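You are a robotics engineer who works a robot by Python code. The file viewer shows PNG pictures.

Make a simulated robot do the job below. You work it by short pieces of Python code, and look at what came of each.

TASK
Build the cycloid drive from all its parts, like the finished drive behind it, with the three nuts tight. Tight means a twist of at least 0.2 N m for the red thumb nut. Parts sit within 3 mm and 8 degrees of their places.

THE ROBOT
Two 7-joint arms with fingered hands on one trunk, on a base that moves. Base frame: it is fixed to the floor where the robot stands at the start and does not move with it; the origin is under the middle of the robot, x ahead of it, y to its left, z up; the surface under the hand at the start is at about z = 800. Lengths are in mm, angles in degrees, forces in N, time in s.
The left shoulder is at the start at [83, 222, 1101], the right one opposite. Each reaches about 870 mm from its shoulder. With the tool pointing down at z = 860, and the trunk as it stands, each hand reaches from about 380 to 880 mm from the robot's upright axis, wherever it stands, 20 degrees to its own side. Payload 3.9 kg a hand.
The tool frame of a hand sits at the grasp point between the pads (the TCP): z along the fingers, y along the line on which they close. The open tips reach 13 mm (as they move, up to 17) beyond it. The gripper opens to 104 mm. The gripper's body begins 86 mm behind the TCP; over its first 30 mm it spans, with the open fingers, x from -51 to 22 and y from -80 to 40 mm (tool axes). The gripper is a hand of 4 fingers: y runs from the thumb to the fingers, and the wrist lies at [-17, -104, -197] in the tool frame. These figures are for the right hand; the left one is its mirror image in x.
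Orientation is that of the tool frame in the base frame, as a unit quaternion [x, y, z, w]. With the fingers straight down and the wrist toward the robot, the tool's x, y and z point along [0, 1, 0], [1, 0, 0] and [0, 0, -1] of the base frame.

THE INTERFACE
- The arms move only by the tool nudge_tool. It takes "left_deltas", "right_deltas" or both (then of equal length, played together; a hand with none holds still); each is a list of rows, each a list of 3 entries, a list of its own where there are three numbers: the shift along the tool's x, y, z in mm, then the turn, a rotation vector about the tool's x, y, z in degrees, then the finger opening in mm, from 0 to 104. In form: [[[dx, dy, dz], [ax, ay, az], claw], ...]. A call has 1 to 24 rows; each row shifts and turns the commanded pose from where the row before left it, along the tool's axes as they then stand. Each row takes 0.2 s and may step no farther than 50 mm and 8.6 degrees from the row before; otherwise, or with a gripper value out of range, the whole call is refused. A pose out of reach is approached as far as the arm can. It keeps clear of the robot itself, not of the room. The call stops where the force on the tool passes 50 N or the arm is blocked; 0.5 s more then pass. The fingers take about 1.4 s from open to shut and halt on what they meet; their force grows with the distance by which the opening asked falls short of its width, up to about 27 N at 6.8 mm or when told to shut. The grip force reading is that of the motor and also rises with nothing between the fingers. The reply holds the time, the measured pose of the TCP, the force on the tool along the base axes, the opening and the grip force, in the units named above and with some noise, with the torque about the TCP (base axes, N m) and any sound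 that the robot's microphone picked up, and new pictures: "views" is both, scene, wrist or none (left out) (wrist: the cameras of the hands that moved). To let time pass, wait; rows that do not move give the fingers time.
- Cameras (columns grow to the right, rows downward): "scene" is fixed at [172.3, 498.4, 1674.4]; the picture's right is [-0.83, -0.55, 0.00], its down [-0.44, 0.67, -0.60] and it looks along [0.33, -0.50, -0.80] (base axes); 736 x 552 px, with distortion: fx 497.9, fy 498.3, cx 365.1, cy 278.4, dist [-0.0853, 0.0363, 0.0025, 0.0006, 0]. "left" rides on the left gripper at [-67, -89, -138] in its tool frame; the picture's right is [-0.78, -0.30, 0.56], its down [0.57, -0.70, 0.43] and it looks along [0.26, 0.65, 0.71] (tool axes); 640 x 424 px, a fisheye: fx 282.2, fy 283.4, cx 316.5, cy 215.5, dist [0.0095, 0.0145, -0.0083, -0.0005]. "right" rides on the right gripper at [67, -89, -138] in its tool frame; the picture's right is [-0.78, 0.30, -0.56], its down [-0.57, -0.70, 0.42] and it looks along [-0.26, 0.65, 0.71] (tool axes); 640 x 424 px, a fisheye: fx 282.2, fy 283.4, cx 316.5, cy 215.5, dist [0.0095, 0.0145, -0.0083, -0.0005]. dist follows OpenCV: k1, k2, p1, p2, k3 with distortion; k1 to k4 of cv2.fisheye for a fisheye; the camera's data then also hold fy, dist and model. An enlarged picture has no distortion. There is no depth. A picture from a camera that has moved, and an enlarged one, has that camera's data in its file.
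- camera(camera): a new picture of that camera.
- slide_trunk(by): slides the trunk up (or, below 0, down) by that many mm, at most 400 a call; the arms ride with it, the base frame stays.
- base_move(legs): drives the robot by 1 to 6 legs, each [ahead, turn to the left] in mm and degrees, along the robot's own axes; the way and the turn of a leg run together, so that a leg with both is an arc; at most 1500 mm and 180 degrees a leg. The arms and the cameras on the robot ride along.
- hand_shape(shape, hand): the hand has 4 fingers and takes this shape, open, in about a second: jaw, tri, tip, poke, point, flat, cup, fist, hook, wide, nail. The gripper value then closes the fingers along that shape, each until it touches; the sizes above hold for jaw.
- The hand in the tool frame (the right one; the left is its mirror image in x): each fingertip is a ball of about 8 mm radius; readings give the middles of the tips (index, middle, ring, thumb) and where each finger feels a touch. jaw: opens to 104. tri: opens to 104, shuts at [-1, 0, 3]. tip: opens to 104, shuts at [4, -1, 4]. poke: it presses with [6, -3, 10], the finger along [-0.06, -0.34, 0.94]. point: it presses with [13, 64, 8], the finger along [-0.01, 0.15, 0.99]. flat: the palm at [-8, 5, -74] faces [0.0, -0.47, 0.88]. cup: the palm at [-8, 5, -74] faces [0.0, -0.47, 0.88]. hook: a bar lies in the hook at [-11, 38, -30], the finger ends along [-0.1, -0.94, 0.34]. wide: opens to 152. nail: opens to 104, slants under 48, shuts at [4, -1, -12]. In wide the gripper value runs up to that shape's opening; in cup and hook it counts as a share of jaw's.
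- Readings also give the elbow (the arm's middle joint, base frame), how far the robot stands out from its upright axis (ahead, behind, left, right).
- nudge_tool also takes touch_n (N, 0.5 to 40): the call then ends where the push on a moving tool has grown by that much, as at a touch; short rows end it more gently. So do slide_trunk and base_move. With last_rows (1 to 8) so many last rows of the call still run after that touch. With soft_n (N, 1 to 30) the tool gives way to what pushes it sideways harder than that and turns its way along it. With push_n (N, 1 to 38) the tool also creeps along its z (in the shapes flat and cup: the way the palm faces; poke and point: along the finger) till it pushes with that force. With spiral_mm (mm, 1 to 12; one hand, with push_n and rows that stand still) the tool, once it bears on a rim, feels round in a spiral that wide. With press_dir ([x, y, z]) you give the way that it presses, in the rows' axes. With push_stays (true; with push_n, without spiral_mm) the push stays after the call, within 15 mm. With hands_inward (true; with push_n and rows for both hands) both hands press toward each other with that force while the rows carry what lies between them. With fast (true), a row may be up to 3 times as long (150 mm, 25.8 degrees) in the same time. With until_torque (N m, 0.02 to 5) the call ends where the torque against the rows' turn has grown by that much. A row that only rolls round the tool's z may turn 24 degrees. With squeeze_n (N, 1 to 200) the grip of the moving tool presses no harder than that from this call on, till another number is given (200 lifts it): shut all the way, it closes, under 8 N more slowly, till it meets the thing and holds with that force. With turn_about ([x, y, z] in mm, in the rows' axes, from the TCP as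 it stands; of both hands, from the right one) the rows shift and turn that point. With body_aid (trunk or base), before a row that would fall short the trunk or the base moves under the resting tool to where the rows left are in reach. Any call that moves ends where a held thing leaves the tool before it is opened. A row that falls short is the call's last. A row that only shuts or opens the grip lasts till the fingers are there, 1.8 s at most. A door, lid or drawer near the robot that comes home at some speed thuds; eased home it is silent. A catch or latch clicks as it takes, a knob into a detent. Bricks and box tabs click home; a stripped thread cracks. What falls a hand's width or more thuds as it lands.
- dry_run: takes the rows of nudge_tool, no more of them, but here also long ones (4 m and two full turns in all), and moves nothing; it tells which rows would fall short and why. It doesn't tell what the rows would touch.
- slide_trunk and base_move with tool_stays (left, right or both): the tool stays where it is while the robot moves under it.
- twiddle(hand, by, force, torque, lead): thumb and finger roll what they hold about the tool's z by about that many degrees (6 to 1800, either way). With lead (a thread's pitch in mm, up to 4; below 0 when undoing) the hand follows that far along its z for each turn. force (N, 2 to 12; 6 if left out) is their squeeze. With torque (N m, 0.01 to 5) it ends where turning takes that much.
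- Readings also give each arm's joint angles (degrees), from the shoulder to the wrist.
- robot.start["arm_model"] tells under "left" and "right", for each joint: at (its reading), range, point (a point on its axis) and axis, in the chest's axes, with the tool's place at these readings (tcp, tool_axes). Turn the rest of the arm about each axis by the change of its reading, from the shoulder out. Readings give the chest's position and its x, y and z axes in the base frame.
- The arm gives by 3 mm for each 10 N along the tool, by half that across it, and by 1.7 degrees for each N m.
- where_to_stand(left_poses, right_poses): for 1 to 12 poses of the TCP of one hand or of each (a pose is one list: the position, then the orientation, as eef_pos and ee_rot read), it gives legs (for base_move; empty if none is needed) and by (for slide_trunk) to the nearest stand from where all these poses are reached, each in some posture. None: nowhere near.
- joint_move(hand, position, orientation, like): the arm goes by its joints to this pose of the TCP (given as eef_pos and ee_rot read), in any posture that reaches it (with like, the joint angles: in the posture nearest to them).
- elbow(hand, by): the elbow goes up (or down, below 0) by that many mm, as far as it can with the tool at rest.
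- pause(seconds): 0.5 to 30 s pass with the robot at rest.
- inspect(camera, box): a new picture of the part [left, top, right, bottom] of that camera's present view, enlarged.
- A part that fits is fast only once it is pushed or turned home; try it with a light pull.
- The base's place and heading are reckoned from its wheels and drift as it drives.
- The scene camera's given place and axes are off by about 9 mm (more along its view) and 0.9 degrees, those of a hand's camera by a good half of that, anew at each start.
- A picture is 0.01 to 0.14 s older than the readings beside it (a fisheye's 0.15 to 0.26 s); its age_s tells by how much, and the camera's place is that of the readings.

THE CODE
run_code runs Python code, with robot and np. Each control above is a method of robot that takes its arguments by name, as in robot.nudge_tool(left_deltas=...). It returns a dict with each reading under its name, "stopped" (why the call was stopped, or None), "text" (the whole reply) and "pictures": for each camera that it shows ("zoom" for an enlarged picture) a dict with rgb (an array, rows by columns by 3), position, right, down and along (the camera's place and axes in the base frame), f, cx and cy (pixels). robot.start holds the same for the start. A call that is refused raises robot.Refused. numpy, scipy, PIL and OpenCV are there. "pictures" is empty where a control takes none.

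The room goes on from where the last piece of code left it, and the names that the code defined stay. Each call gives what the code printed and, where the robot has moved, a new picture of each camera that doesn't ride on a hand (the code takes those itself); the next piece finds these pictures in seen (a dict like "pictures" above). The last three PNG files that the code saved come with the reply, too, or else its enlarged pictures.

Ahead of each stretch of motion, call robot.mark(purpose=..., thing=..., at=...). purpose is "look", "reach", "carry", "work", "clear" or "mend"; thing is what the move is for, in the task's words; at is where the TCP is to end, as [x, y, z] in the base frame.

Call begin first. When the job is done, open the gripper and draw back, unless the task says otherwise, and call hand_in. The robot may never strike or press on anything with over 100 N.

Request:
begin()

```text
The code runs in /workdir/runs/start0.
t: 0.0
left_eef_pos: [534.4, 285.6, 1066.2]
left_ee_rot: [0.707, 0.707, 0.0, -0.002]
left_wrist_force: [0.0, 0.2, -0.4]
left_moment: [0.01, 0.01, 0.0]
left_width: 103.5
left_grasp_force: 0.0
left_shape: jaw
left_fingertips: [[-12.5, 59.1, 2.9], [11.3, 60.8, 4.1], [34.0, 59.9, 0.3], [0.0, -60.3, 0.8]]
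left_joint angles: [38.4, 47.6, 1.7, 124.3, 50.1, -115.1, 35.0]
left_elbow: [258.0, 413.0, 977.8]
right_eef_pos: [543.7, -268.6, 1146.6]
right_ee_rot: [0.708, 0.707, 0.0, 0.0]
right_wrist_force: [-0.1, -0.2, 1.0]
right_moment: [0.01, 0.02, -0.01]
right_width: 103.9
right_grasp_force: 0.1
right_shape: jaw
right_fingertips: [[12.5, 58.3, 3.1], [-10.9, 59.9, 3.9], [-34.9, 58.2, -0.6], [-0.9, -60.1, 0.4]]
right_joint angles: [68.6, 84.5, -28.7, 96.6, -95.9, 91.5, -151.7]
right_elbow: [216.8, -476.0, 1168.3]
trunk travel left (down, up): [-550.0, 390.0]
robot x, y, heading: [0.0, 0.5, -0.1]
stands out: [621.0, 235.0, 493.0, 544.0]
chest position: [0.5, -0.7, 1097.7]
chest axes: [[1.0, 0.0, -0.0002], [0.0, 1.0, 0.0], [0.0002, 0.0, 1.0]]
at 0 s; pictures: scene
```

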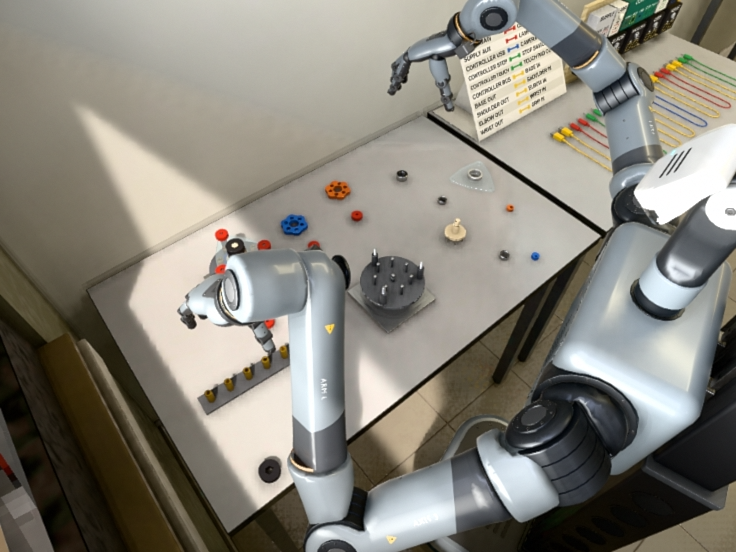

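```python
from PIL import Image
print(robot.start.keys())
print(robot.start['arm_model'])
def save(p,name):
    Image.fromarray(p['rgb']).save(name)
r=robot.inspect(camera='scene',box=[300,140,560,335]); save(r['pictures']['zoom'],'a.png'); print(r['text'])
r=robot.camera(camera='left'); save(r['pictures']['left'],'l.png'); print(r['text'])
r=robot.camera(camera='right'); save(r['pictures']['right'],'r.png')
print({k:v for k,v in r['pictures']['right'].items() if k!='rgb'})
```

```text
dict_keys(['stopped', 'text', 't', 'left_eef_pos', 'left_ee_rot', 'left_wrist_force', 'left_moment', 'left_width', 'left_grasp_force', 'left_shape', 'left_fingertips', 'left_joint angles', 'left_elbow', 'right_eef_pos', 'right_ee_rot', 'right_wrist_force', 'right_moment', 'right_width', 'right_grasp_force', 'right_shape', 'right_fingertips', 'right_joint angles', 'right_elbow', 'trunk travel left (down, up)', 'robot x, y, heading', 'stands out', 'chest position', 'chest axes', 'pictures', 'arm_model'])
{'left': {'at': [38.38, 47.57, 1.67, 124.26, 50.11, -115.08, 35.01], 'range': [[-66.0, 170.0], [-23.0, 147.0], [-147.0, 147.0], [2.0, 144.0], [-164.0, 164.0], [-115.0, 115.0], [-172.0, 172.0]], 'point': [[69.8, 153.6, 0.1], [82.6, 221.8, 4.3], [129.0, 281.0, -38.8], [260.5, 414.4, -121.0], [323.6, 371.9, -37.4], [430.3, 302.0, 165.7], [463.3, 302.0, 121.7]], 'axis': [[0.0001, -0.9553, -0.2955], [0.7838, -0.1835, 0.5933], [-0.5357, -0.683, 0.4965], [0.3368, -0.712, -0.6161], [-0.3385, 0.5191, -0.7849], [-0.4582, -0.8194, -0.3443], [-0.6009, 0.0002, 0.7993]], 'slides': [False, False, False, False, False, False, False], 'tcp': [534.5, 285.2, -31.0], 'tool_axes': [[-0.0004, 1.0, -0.0005], [1.0, 0.0004, -0.0011], [-0.0011, -0.0005, -1.0]]}, 'right': {'at': [68.55, 84.52, -28.7, 96.59, -95.9, 91.51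, -151.72], 'range': [[-66.0, 170.0], [-23.0, 147.0], [-147.0, 147.0], [2.0, 144.0], [-164.0, 164.0], [-115.0, 115.0], [-172.0, 172.0]], 'point': [[69.8, -153.5, 0.1], [88.9, -219.2, 12.5], [120.0, -299.3, 24.5], [214.5, -475.1, 69.5], [302.5, -449.5, 135.6], [438.5, -285.5, 245.8], [471.6, -285.5, 201.8]], 'axis': [[-0.0001, -0.9553, 0.2955], [-0.3655, -0.2751, -0.8892], [0.3587, -0.9232, 0.1381], [-0.5779, -0.1034, 0.8096], [0.6871, 0.4737, 0.5509], [-0.3787, 0.8806, -0.2849], [0.6018, 0.0004, -0.7986]], 'slides': [False, False, False, False, False, False, False], 'tcp': [542.9, -268.6, 49.2], 'tool_axes': [[-0.0003, 1.0, 0.0003], [1.0, 0.0003, 0.0], [0.0, 0.0003, -1.0]]}}
2.77 times; it has an f, cx and cy of its own
taken
{'position': array([ 453.4, -203.6, 1283.6]), 'right': array([ 0.2961, -0.7752,  0.558 ]), 'down': array([-0.7007, -0.5734, -0.4246]), 'along': array([ 0.6492, -0.2652, -0.7129]), 'f': 282.2, 'cx': 316.5, 'cy': 215.5, 'fy': 283.4, 'dist': array([ 0.0095,  0.0145, -0.0083, -0.0005]), 'model': 'fisheye', 'age_s': 0.196}
at 0 s; pictures: a.png, l.png, r.png
```

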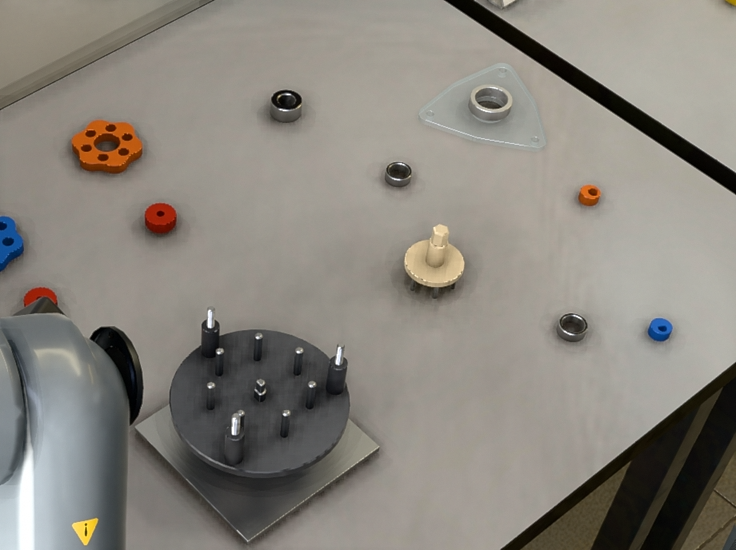

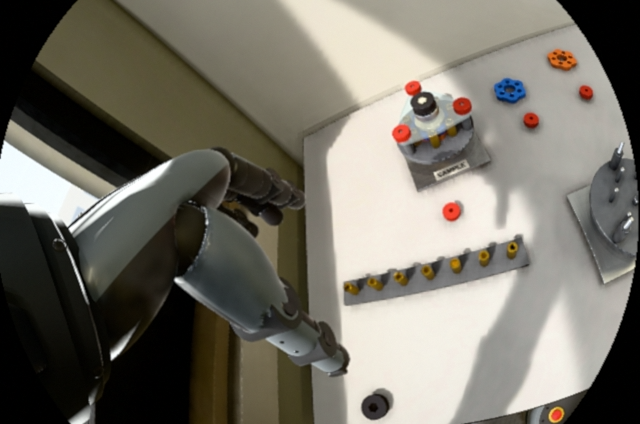

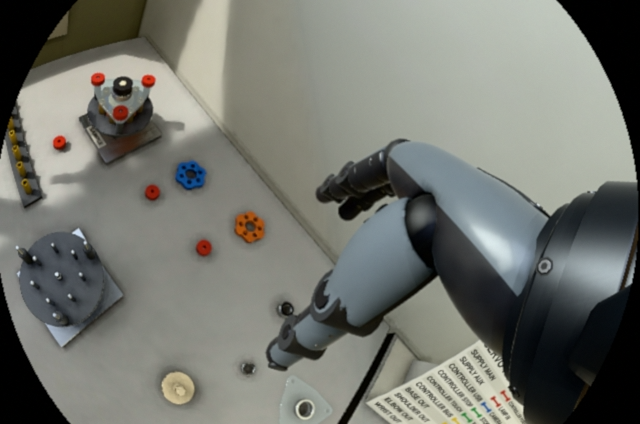

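```python
Z={}
def zoom(cam,box,name):
    r=robot.inspect(camera=cam,box=box); p=r['pictures']['zoom']; save(p,name+'.png'); Z[name]=p
    print(name,p['rgb'].shape,p['f'],p['cx'],p['cy'])
    return p
zoom('left',[380,70,500,195],'sampL')
zoom('right',[70,65,175,170],'sampR')
zoom('scene',[195,215,290,290],'sampS')
```

```text
sampL (640, 640, 3) 1045.8 -239.6 705.7
sampR (640, 640, 3) 800.3 1080.9 719.1
sampS (550, 736, 3) 3612.6 1265.8 466.1
at 0 s; pictures: sampL.png, sampR.png, sampS.png
```

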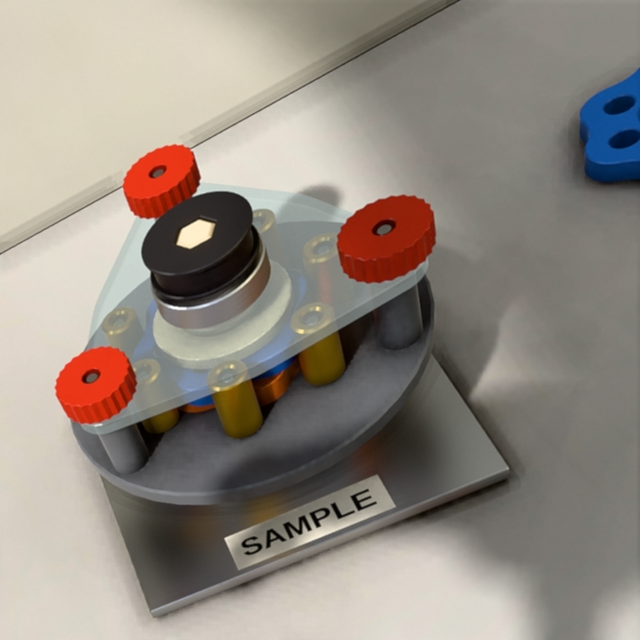

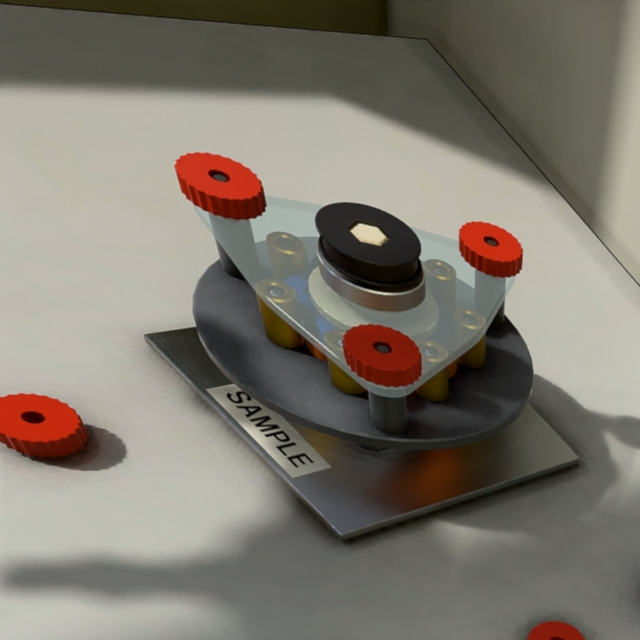

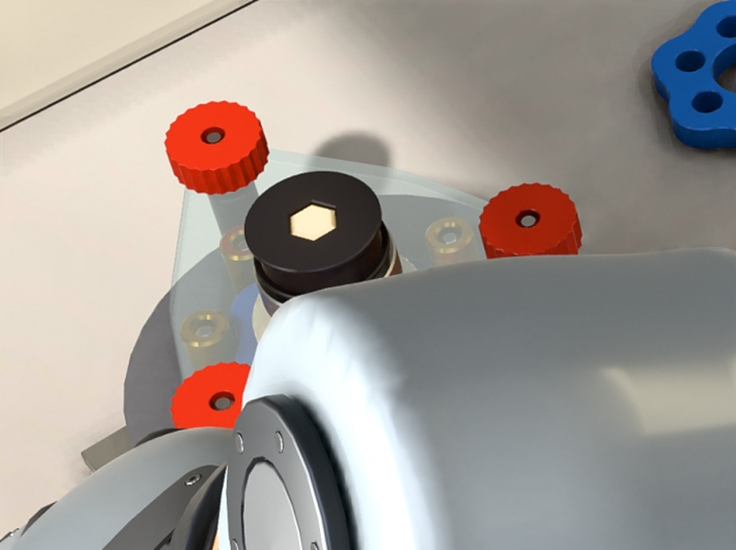

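```python
zoom('scene',[345,235,445,335],'baseS')
zoom('scene',[430,190,550,280],'p1')
zoom('scene',[385,150,505,240],'p2')
```

```text
baseS (550, 736, 3) 2735.8 202.9 239.3
p1 (550, 736, 3) 2989.2 -390.0 540.2
p2 (550, 736, 3) 2986.8 -116.8 780.7
at 0 s; pictures: baseS.png, p1.png, p2.png
```

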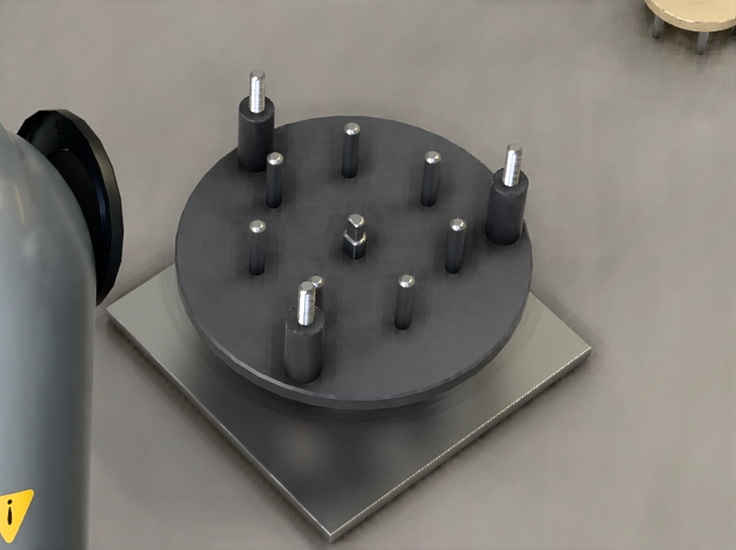

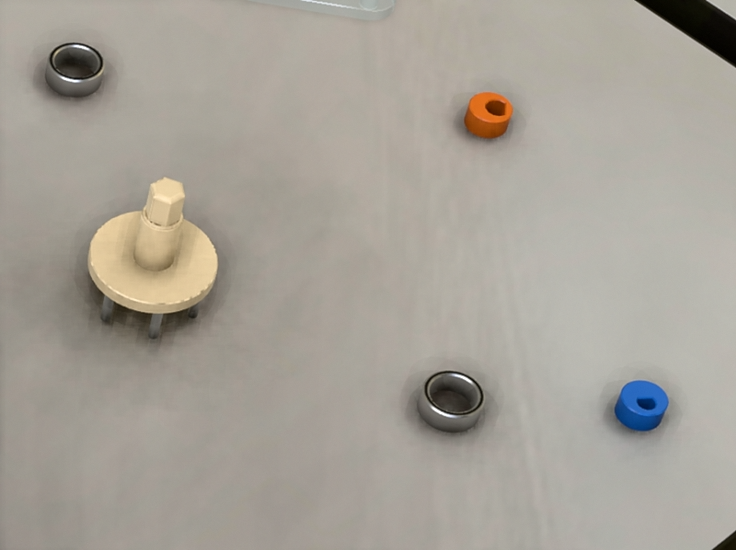

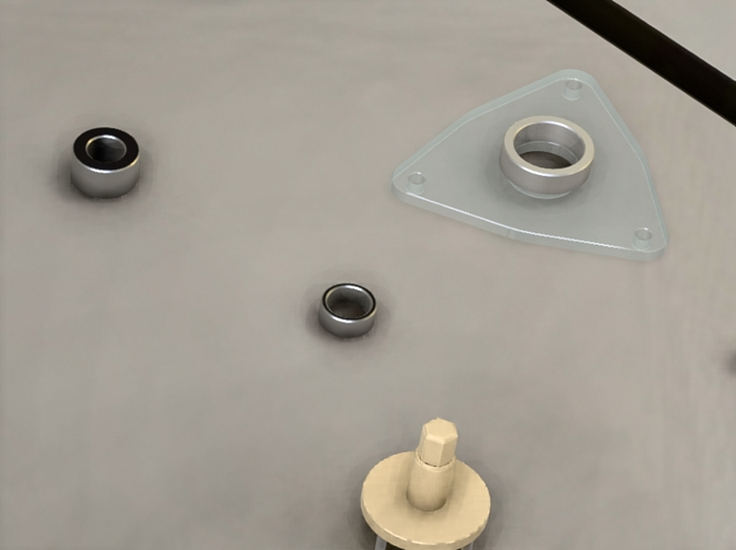

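```python
zoom('scene',[270,170,375,250],'discs')
zoom('scene',[190,330,300,420],'rack')
zoom('left',[335,225,535,320],'rackL')
```

```text
discs (550, 736, 3) 3386.3 660.3 743.7
rack (550, 736, 3) 2984.0 1096.5 -309.5
rackL (640, 640, 3) 667.9 -44.2 145.8
at 0 s; pictures: discs.png, rack.png, rackL.png
```

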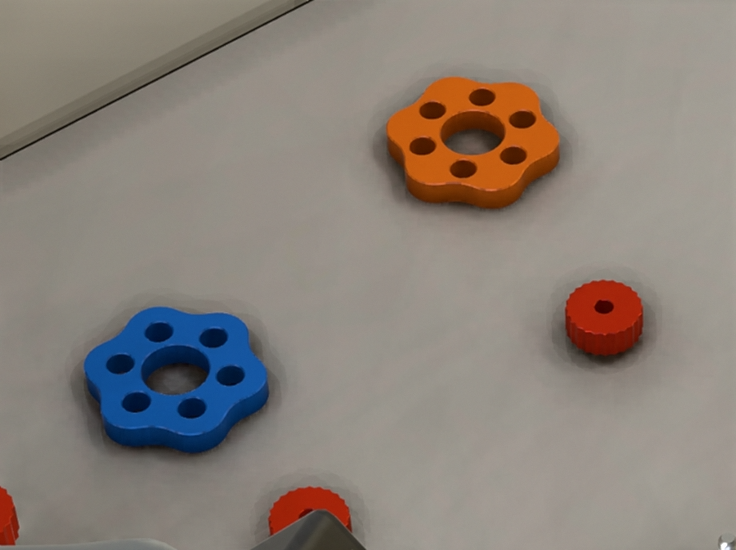

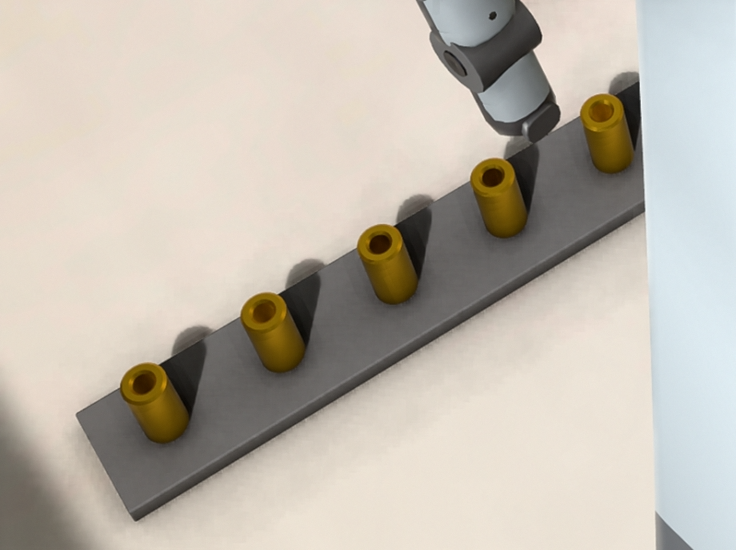

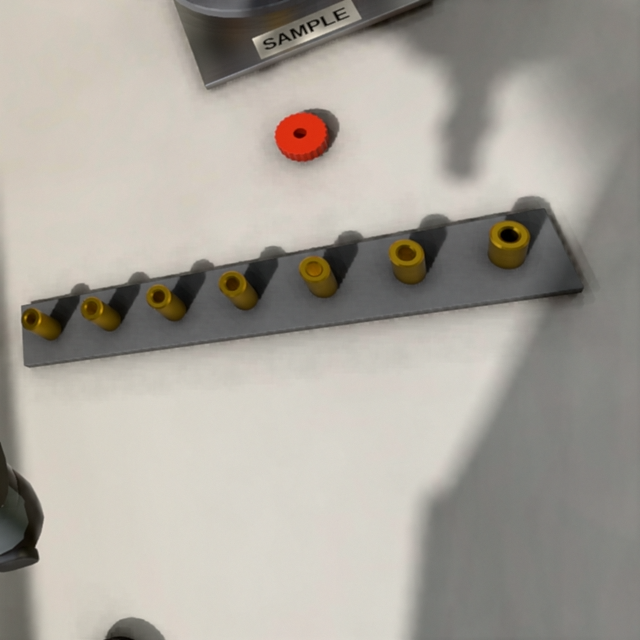

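```python
zoom('scene',[375,262,410,292],'shaftS')
zoom('scene',[495,195,525,222],'camO')
zoom('scene',[520,243,550,270],'camB')
```

```text
shaftS (550, 736, 3) 7418.5 -40.4 296.2
camO (550, 736, 3) 7418.5 -1811.3 1327.9
camB (550, 736, 3) 7418.5 -2188.3 607.3
at 0 s; pictures: shaftS.png, camO.png, camB.png
```

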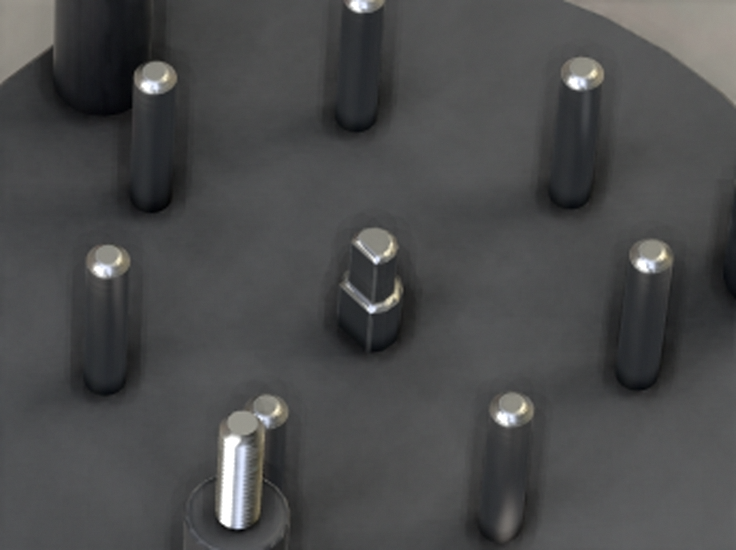

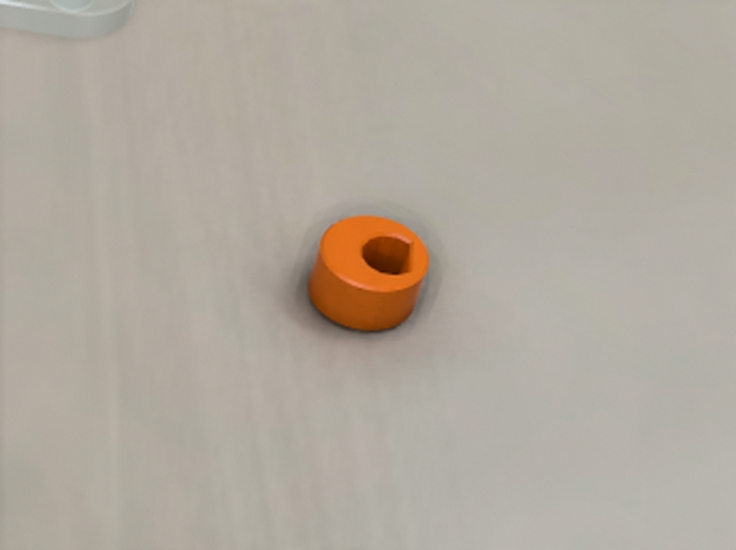

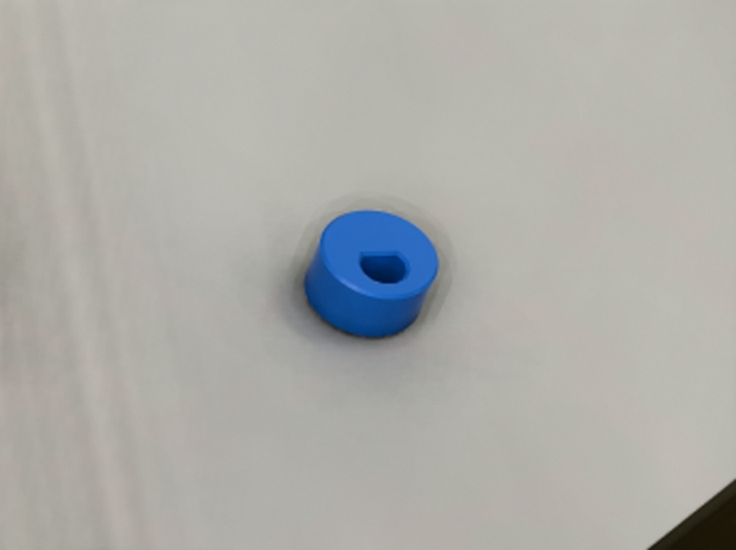

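```python
zoom('right',[10,222,125,345],'baseR')
zoom('left',[560,135,640,290],'baseL')
zoom('scene',[245,448,295,492],'knobS')
```

```text
baseR (640, 640, 3) 302.2 647.9 -8.2
baseL (640, 640, 3) 149.2 319.8 319.8
knobS (550, 736, 3) 5973.7 1525.9 -2051.2
at 0 s; pictures: baseR.png, baseL.png, knobS.png
```

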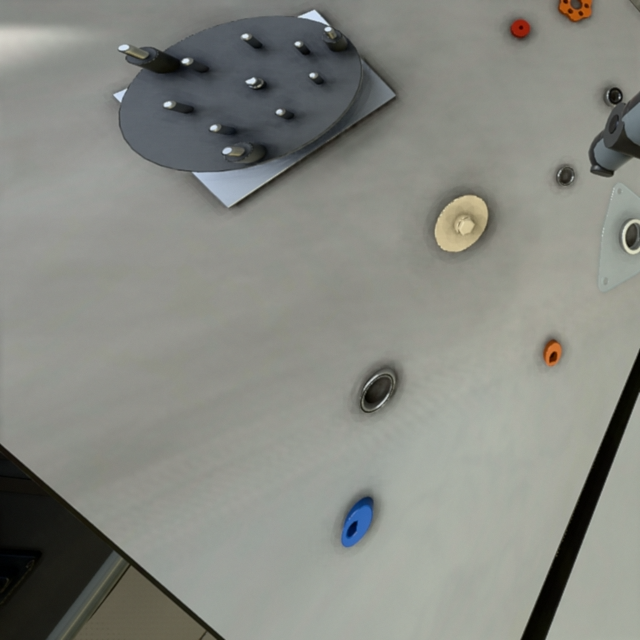

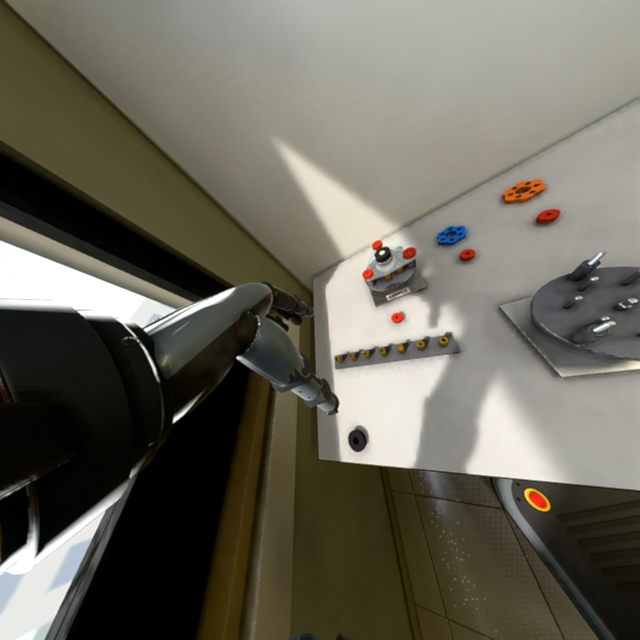

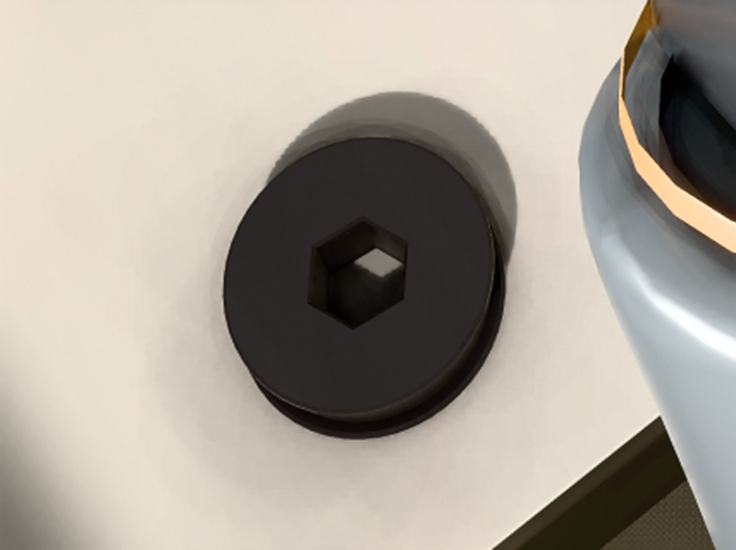

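```python
import cv2, pickle, os
from scipy.spatial.transform import Rotation as Rot
from scipy.optimize import least_squares
np.set_printoptions(precision=2,suppress=True,linewidth=150)
def camR(p): return np.array([p['right'],p['down'],p['along']],float)
def proj(p,X):
    X=np.atleast_2d(np.array(X,float)); c=(X-p['position'])@camR(p).T
    fx=p['f']; fy=p.get('fy',fx)
    if p.get('model')=='fisheye':
        r=np.hypot(c[:,0],c[:,1]); th=np.arctan2(r,c[:,2]); k=p['dist']
        td=th*(1+k[0]*th**2+k[1]*th**4+k[2]*th**6+k[3]*th**8)
        s=td/np.maximum(r,1e-9); x=c[:,0]*s; y=c[:,1]*s
    else:
        x=c[:,0]/c[:,2]; y=c[:,1]/c[:,2]
        if p.get('dist') is not None:
            k1,k2,p1,p2,k3=p['dist']; r2=x*x+y*y; g=1+k1*r2+k2*r2**2+k3*r2**3
            x,y=x*g+2*p1*x*y+p2*(r2+2*x*x), y*g+p1*(r2+2*y*y)+2*p2*x*y
    return np.c_[fx*x+p['cx'],fy*y+p['cy']]
def ray(p,uv):
    uv=np.atleast_2d(np.array(uv,float)); fx=p['f']; fy=p.get('fy',fx)
    K=np.array([[fx,0,p['cx']],[0,fy,p['cy']],[0,0,1]])
    if p.get('model')=='fisheye':
        x=(uv[:,0]-p['cx'])/fx; y=(uv[:,1]-p['cy'])/fy; td=np.hypot(x,y); th=td.copy(); k=p['dist']
        for i in range(20): th=td/(1+k[0]*th**2+k[1]*th**4+k[2]*th**6+k[3]*th**8)
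        d=np.c_[x/np.maximum(td,1e-9)*np.sin(th),y/np.maximum(td,1e-9)*np.sin(th),np.cos(th)]
    elif p.get('dist') is not None:
        n=cv2.undistortPoints(uv.reshape(-1,1,2),K,np.array(p['dist'],float)).reshape(-1,2); d=np.c_[n,np.ones(len(n))]
    else:
        d=np.c_[(uv[:,0]-p['cx'])/fx,(uv[:,1]-p['cy'])/fy,np.ones(len(uv))]
    d=d@camR(p); return d/np.linalg.norm(d,axis=1)[:,None]
def onz(p,uv,z):
    d=ray(p,uv); t=(z-p['position'][2])/d[:,2]; return p['position']+d*t[:,None]
def tri(obs):
    A=np.zeros((3,3)); b=np.zeros(3)
    for p,uv in obs:
        d=ray(p,uv)[0]; M=np.eye(3)-np.outer(d,d); A+=M; b+=M@p['position']
    X=np.linalg.solve(A,b)
    res=[np.linalg.norm(np.cross(ray(p,uv)[0],X-p['position'])) for p,uv in obs]
    return X,np.array(res)
for k in ['shaftS','sampL','sampR']: print({a:b for a,b in Z[k].items() if a!='rgb'})
print({a:b for a,b in robot.start['pictures']['scene'].items() if a!='rgb'})
S0=robot.start['pictures']['scene']
L0=robot.camera(camera='left')['pictures']['left']; R0=robot.camera(camera='right')['pictures']['right']
print(tri([(S0,[294,224]),(L0,[510,90]),(R0,[190,175])]))
print(tri([(S0,[338,189]),(L0,[562,59]),(R0,[250,227])]))
print(tri([(Z['sampS'],[312,221]),(Z['sampL'],[195,233]),(Z['sampR'],[369,234])]))
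print(tri([(Z['sampS'],[212,135]),(Z['sampL'],[157,172]),(Z['sampR'],[491,241])]))
print(tri([(Z['sampS'],[528,220]),(Z['sampL'],[384,229]),(Z['sampR'],[382,348])]))
print(tri([(Z['sampS'],[222,403]),(Z['sampL'],[91,377]),(Z['sampR'],[218,177])]))
print(tri([(Z['baseS'],[357,219]),(Z['baseR'],[253,82])]))
for n,uv in dict(camO=[510,208],camB=[535,256],ring1=[504,255],ring2=[442,200],brg=[402,175],flange=[456,233],cover=[475,175],nut1=[357,215],nut2=[314,246],pul=[269,470],r1=[210,397],r5=[285,352]).items(): print(n,onz(S0,uv,805))
```

```text
{'position': array([ 172.3,  498.4, 1674.4]), 'right': array([-0.83, -0.55,  0.  ]), 'down': array([-0.44,  0.67, -0.6 ]), 'along': array([ 0.33, -0.5 , -0.8 ]), 'f': 7418.5, 'cx': -40.4, 'cy': 296.2, 'age_s': 0.045}
{'position': array([ 445.5,  218.8, 1204.8]), 'right': array([-0.3 , -0.78, -0.56]), 'down': array([-0.7 ,  0.57, -0.42]), 'along': array([ 0.65,  0.26, -0.71]), 'f': 1045.8, 'cx': -239.6, 'cy': 705.7, 'age_s': 0.242}
{'position': array([ 453.4, -203.6, 1283.6]), 'right': array([ 0.3 , -0.78,  0.56]), 'down': array([-0.7 , -0.57, -0.42]), 'along': array([ 0.65, -0.27, -0.71]), 'f': 800.3, 'cx': 1080.9, 'cy': 719.1, 'age_s': 0.196}
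{'position': array([ 172.3,  498.4, 1674.4]), 'right': array([-0.83, -0.55,  0.  ]), 'down': array([-0.44,  0.67, -0.6 ]), 'along': array([ 0.33, -0.5 , -0.8 ]), 'f': 497.9, 'cx': 365.1, 'cy': 278.4, 'fy': 498.3, 'dist': array([-0.09,  0.04,  0.  ,  0.  ,  0.  ]), 'model': 'radial', 'age_s': 0.045}
(array([779.46, -97.2 , 790.09]), array([7.53, 4.1 , 3.7 ]))
(array([ 764.09, -261.37,  786.36]), array([8.19, 4.28, 4.5 ]))
(array([764.75,  97.27, 912.03]), array([8.96, 5.1 , 4.06]))
(array([821.36,  81.93, 900.  ]), array([9.8 , 5.16, 4.91]))
(array([723.61,  56.01, 898.24]), array([8.34, 4.59, 3.82]))
(array([749.52, 154.17, 900.12]), array([8.8 , 5.45, 3.64]))
(array([466.94, -47.51, 858.07]), array([0.91, 0.91]))
camO [[ 353.66 -417.9   805.  ]]
camB [[ 244.14 -308.05  805.  ]]
ring1 [[ 304.74 -270.87  805.  ]]
ring2 [[ 506.09 -348.2   805.  ]]
brg [[ 635.97 -371.83  805.  ]]
flange [[ 426.68 -269.41  805.  ]]
cover [[ 478.36 -478.47  805.  ]]
nut1 [[ 652.4  -188.61  805.  ]]
nut2 [[679.49 -53.05 805.  ]]
pul [[441.91 389.86 805.  ]]
r1 [[619.52 349.2  805.  ]]
r5 [[562.17 196.61 805.  ]]
at 0 s; pictures: none, as the robot has not moved
```

```python
def full(cam):
    return robot.camera(camera=cam)['pictures'][cam]
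def zoomAt(cam,X,rad,name=None,p0=None):
    # enlarged picture round the 3D point X with a radius of about rad mm
    if p0 is None: p0=full(cam)
    X=np.array(X,float); d=X-p0['position']; d/=np.linalg.norm(d)
    a=np.cross(d,p0['down']); a/=np.linalg.norm(a); b=np.cross(d,a)
    pts=[X+rad*(np.cos(t)*a+np.sin(t)*b) for t in np.linspace(0,2*np.pi,12,endpoint=False)]
    uv=proj(p0,pts); H,W=p0['rgb'].shape[:2]
    box=[max(0,uv[:,0].min()),max(0,uv[:,1].min()),min(W,uv[:,0].max()),min(H,uv[:,1].max())]
    box=[int(round(v)) for v in box]
    r=robot.inspect(camera=cam,box=box); p=r['pictures']['zoom']; p['cam']=cam
    if name: save(p,name+'.png'); Z[name]=p
    return p
for i in range(3):
    p=full('right'); print(p['position'],p['right']*100)
p=zoomAt('right',[467,-47,860],48,'baseR2'); print(p['f'],p['cx'],p['cy'])
p=zoomAt('left',[467,-17,860],40,'baseL2'); print(p['f'],p['cx'],p['cy'])
p=zoomAt('right',[770,-180,800],125,'discsR'); print(p['f'],p['cx'],p['cy'])
```

```text
[ 453.4 -203.6 1283.6] [ 29.61 -77.52  55.8 ]
[ 453.4 -203.6 1283.6] [ 29.61 -77.52  55.8 ]
[ 453.4 -203.6 1283.6] [ 29.61 -77.52  55.8 ]
933.5 1614.5 7.5
149.2 319.8 319.8
1258.8 803.4 397.9
at 0 s; pictures: baseR2.png, baseL2.png, discsR.png
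```

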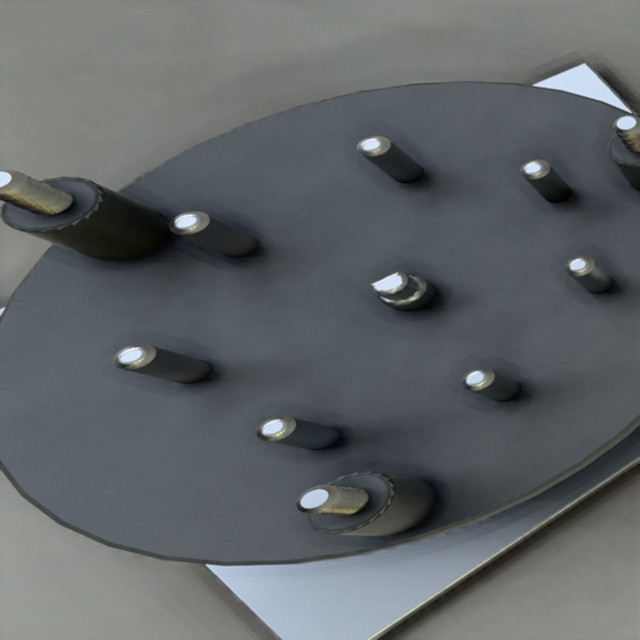

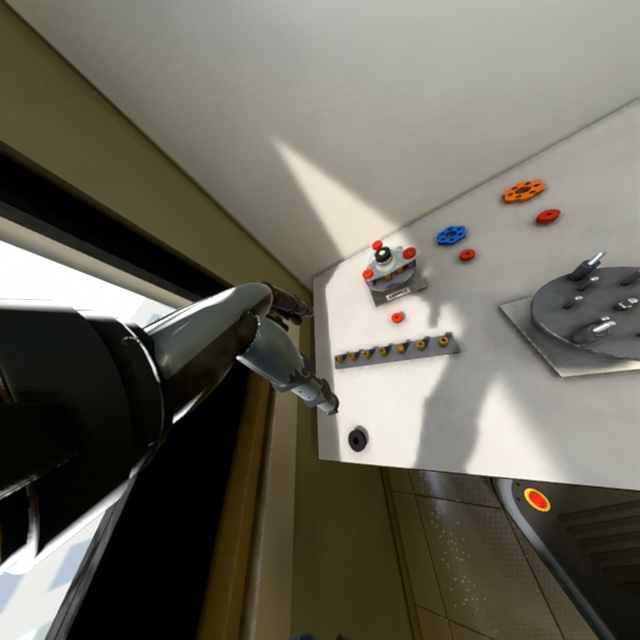

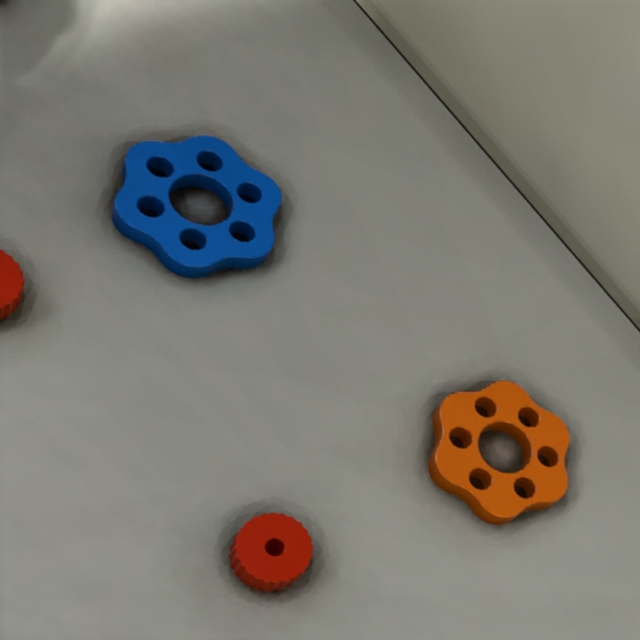

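```python
p=zoomAt('left',[770,-97,800],75,'blueL'); print(p['f'],p['cx'],p['cy'])
p=zoomAt('left',[750,-250,800],75,'orangeL'); print(p['f'],p['cx'],p['cy'])
p=zoomAt('left',[580,270,815],100,'rackL2'); print(p['f'],p['cx'],p['cy'])
```

```text
1063.1 -700.0 974.8
404.7 -228.0 867.6
1032.7 -104.8 1.0
at 0 s; pictures: blueL.png, orangeL.png, rackL2.png
```

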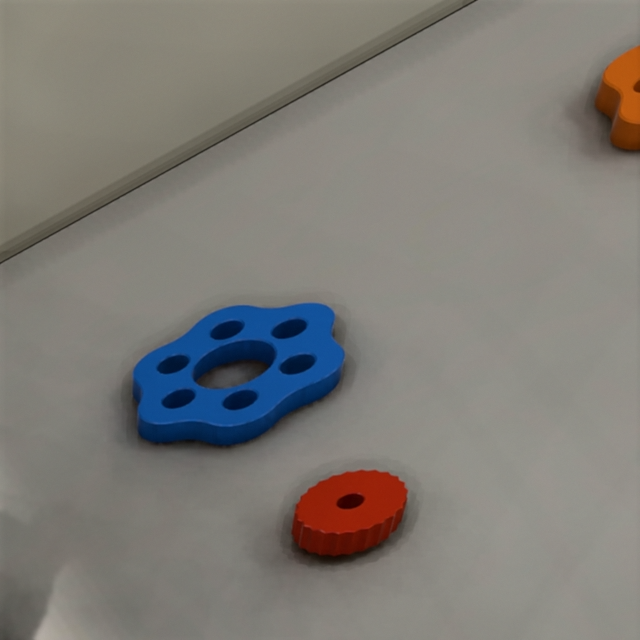

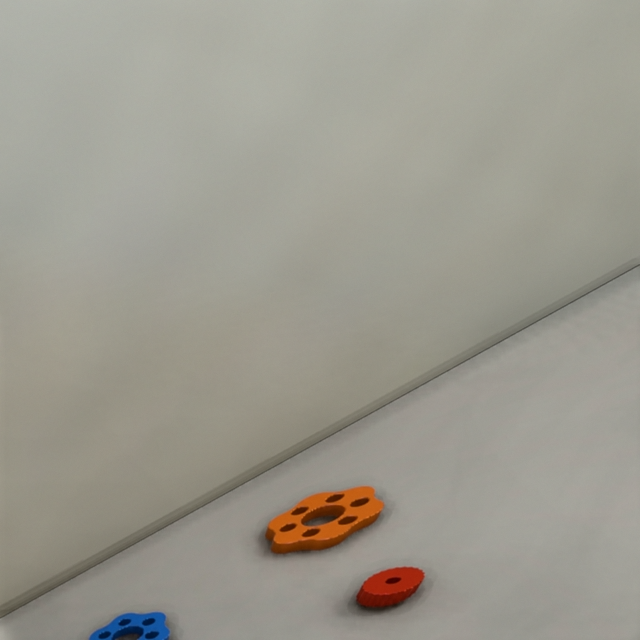

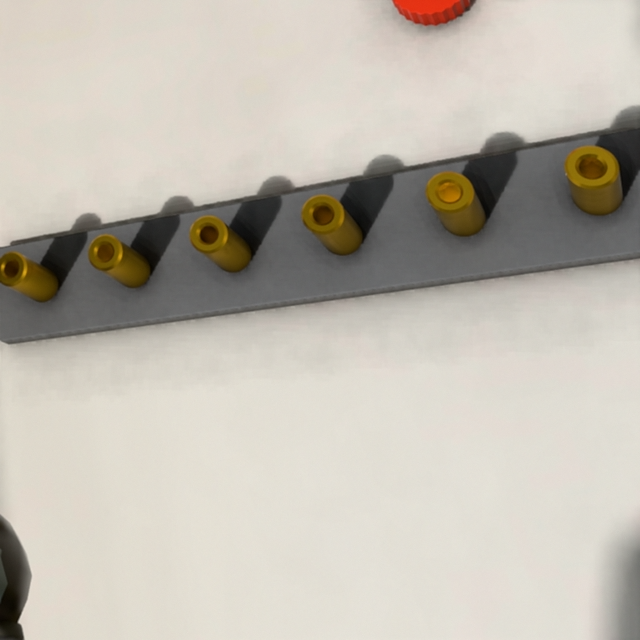

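```python
p=zoomAt('right',[430,-265,830],50,'flangeR'); print(p['f'],p['cx'],p['cy'])
p=zoomAt('right',[540,-390,800],100,'ringR'); print(p['f'],p['cx'],p['cy'])
p=zoomAt('right',[570,130,820],70,'rackR'); print(p['f'],p['cx'],p['cy'])
```

```text
1363.6 1261.5 -754.8
1137.8 611.2 -367.2
300.7 644.8 644.8
at 0 s; pictures: flangeR.png, ringR.png, rackR.png
```

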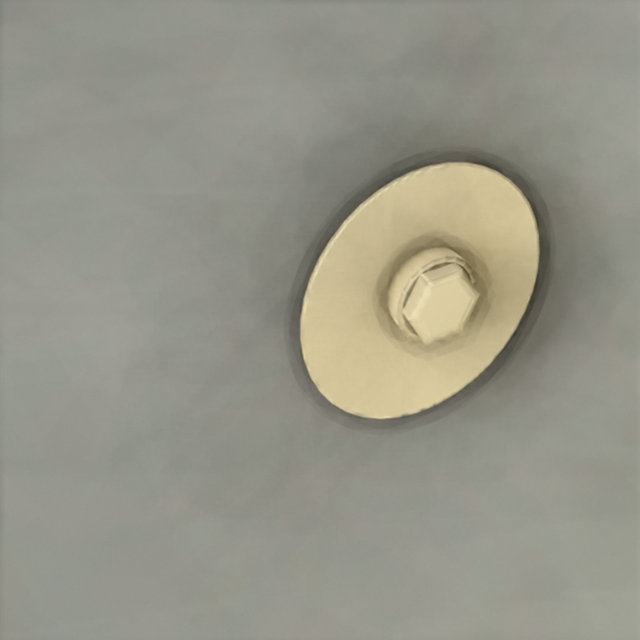

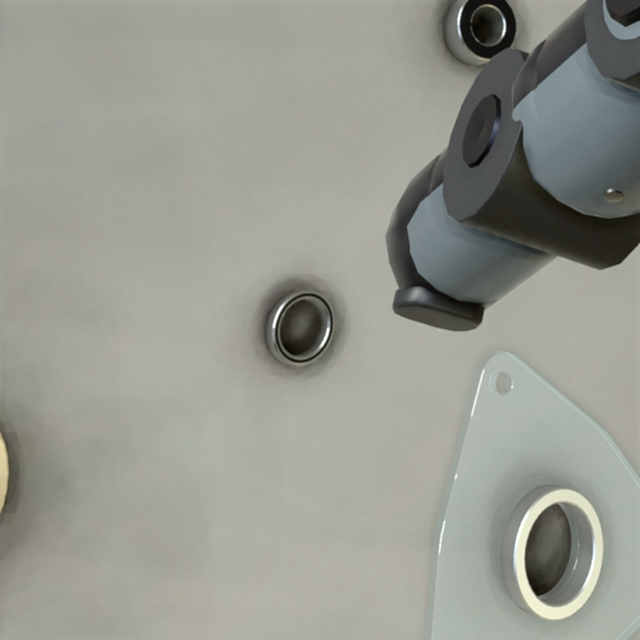

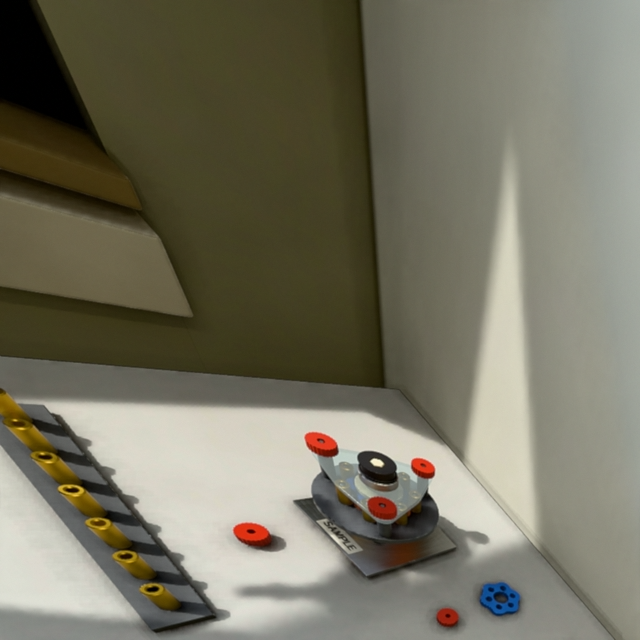

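```python
camof=dict(sampL='left',sampR='right',sampS='scene',baseS='scene',p1='scene',p2='scene',discs='scene',rack='scene',rackL='left',shaftS='scene',camO='scene',camB='scene',baseR='right',baseL='left',knobS='scene')
for k,v in camof.items(): Z[k]['cam']=v
S0['cam']='scene';L0['cam']='left';R0['cam']='right'
CAL={c:np.zeros(6) for c in ['scene','left','right']}
def cor(p,cal=None):
    if p.get('corrected'): return p
    c=(cal or CAL)[p['cam']]; R=camR(p); q=dict(p)
    q['position']=np.array(p['position'],float)+c[:3]@R
    R2=Rot.from_rotvec(np.radians(c[3:])).as_matrix()@R
    q['right'],q['down'],q['along']=R2; q['corrected']=True
    return q
OBS=[]  # (point, picture, uv, sigma)
def ob(pt,pic,uv,s=1.0): OBS.append((pt,Z[pic] if isinstance(pic,str) else pic,np.array(uv,float),s))
for n,(a,b,c) in dict(shex=([312,221],[195,233],[369,234]),s1=([212,137],[157,173],[491,242]),s2=([528,221],[384,230],[382,349]),s3=([222,404],[91,378],[218,178])).items():
    ob(n,'sampS',a,1.5);ob(n,'sampL',b,1.5);ob(n,'sampR',c,1.5)
pinsS=[(352,128),(432,156),(457,223),(406,280),(316,281),(257,226),(275,157)]
pinsR=[(372,145),(534,167),(577,265),(477,378),(272,428),(130,355),(186,221)]
print(onz(Z['baseS'],pinsS,858)); print(onz(Z['baseR2'],pinsR,858))
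print(onz(Z['baseS'],[(257,74),(514,147),(306,285)],878)); print(onz(Z['baseR2'],[(2,179),(626,123),(314,499)],878))
blS=[(158,331),(213,337),(231,375),(192,407),(136,402),(120,363)]
blR=[(159,166),(209,160),(249,192),(242,231),(193,238),(150,206)]
blL=[(227,329),(289,328),(297,364),(240,400),(179,399),(173,364)]
for p,u in [('discs',blS),('discsR',blR),('blueL',blL)]: print(p,onz(Z[p],u,800))
orS=[(432,110),(482,97),(522,119),(513,155),(463,168),(422,146)]
orR=[(485,406),(527,417),(547,456),(524,488),(480,479),(460,438)]
for p,u in [('discs',orS),('discsR',orR)]: print(p,onz(Z[p],u,800))
```

```text
[[490.67 -83.95 858.  ]
 [458.09 -89.15 858.  ]
 [433.95 -66.83 858.  ]
 [436.25 -33.76 858.  ]
 [463.59 -15.04 858.  ]
 [495.44 -24.27 858.  ]
 [507.6  -55.65 858.  ]]
[[495.98 -12.37 858.  ]
 [508.93 -44.79 858.  ]
 [490.62 -75.   858.  ]
 [456.2  -80.44 858.  ]
 [430.39 -56.13 858.  ]
 [433.43 -21.07 858.  ]
 [462.57  -1.55 858.  ]]
[[526.83 -72.15 878.  ]
 [427.85 -95.33 878.  ]
 [458.5    1.02 878.  ]]
[[455.48  20.26 878.  ]
 [527.85 -58.64 878.  ]
 [422.1  -82.22 878.  ]]
discs [[ 781.74  -97.18  800.  ]
 [ 763.72 -105.66  800.  ]
 [ 747.18  -94.77  800.  ]
 [ 749.16  -75.32  800.  ]
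 [ 766.86  -66.37  800.  ]
 [ 783.19  -77.7   800.  ]]
discsR [[ 782.71  -78.92  800.  ]
 [ 799.75  -90.7   800.  ]
 [ 797.88 -111.14  800.  ]
 [ 779.22 -119.99  800.  ]
 [ 762.76 -108.11  800.  ]
 [ 764.    -87.78  800.  ]]
blueL [[ 796.05 -108.04  800.  ]
 [ 777.6  -116.34  800.  ]
 [ 760.78 -104.55  800.  ]
 [ 762.51  -84.38  800.  ]
 [ 780.93  -75.89  800.  ]
 [ 797.93  -87.64  800.  ]]
discs [[ 767.5  -242.78  800.  ]
 [ 756.02 -258.9   800.  ]
 [ 736.67 -257.43  800.  ]
 [ 728.4  -239.82  800.  ]
 [ 739.8  -224.    800.  ]
 [ 759.24 -225.06  800.  ]]
discsR [[ 775.02 -244.7   800.  ]
 [ 782.87 -263.16  800.  ]
 [ 771.48 -280.05  800.  ]
 [ 750.83 -278.43  800.  ]
 [ 742.37 -259.96  800.  ]
 [ 753.97 -243.22  800.  ]]
at 0 s; pictures: none, as the robot has not moved
```

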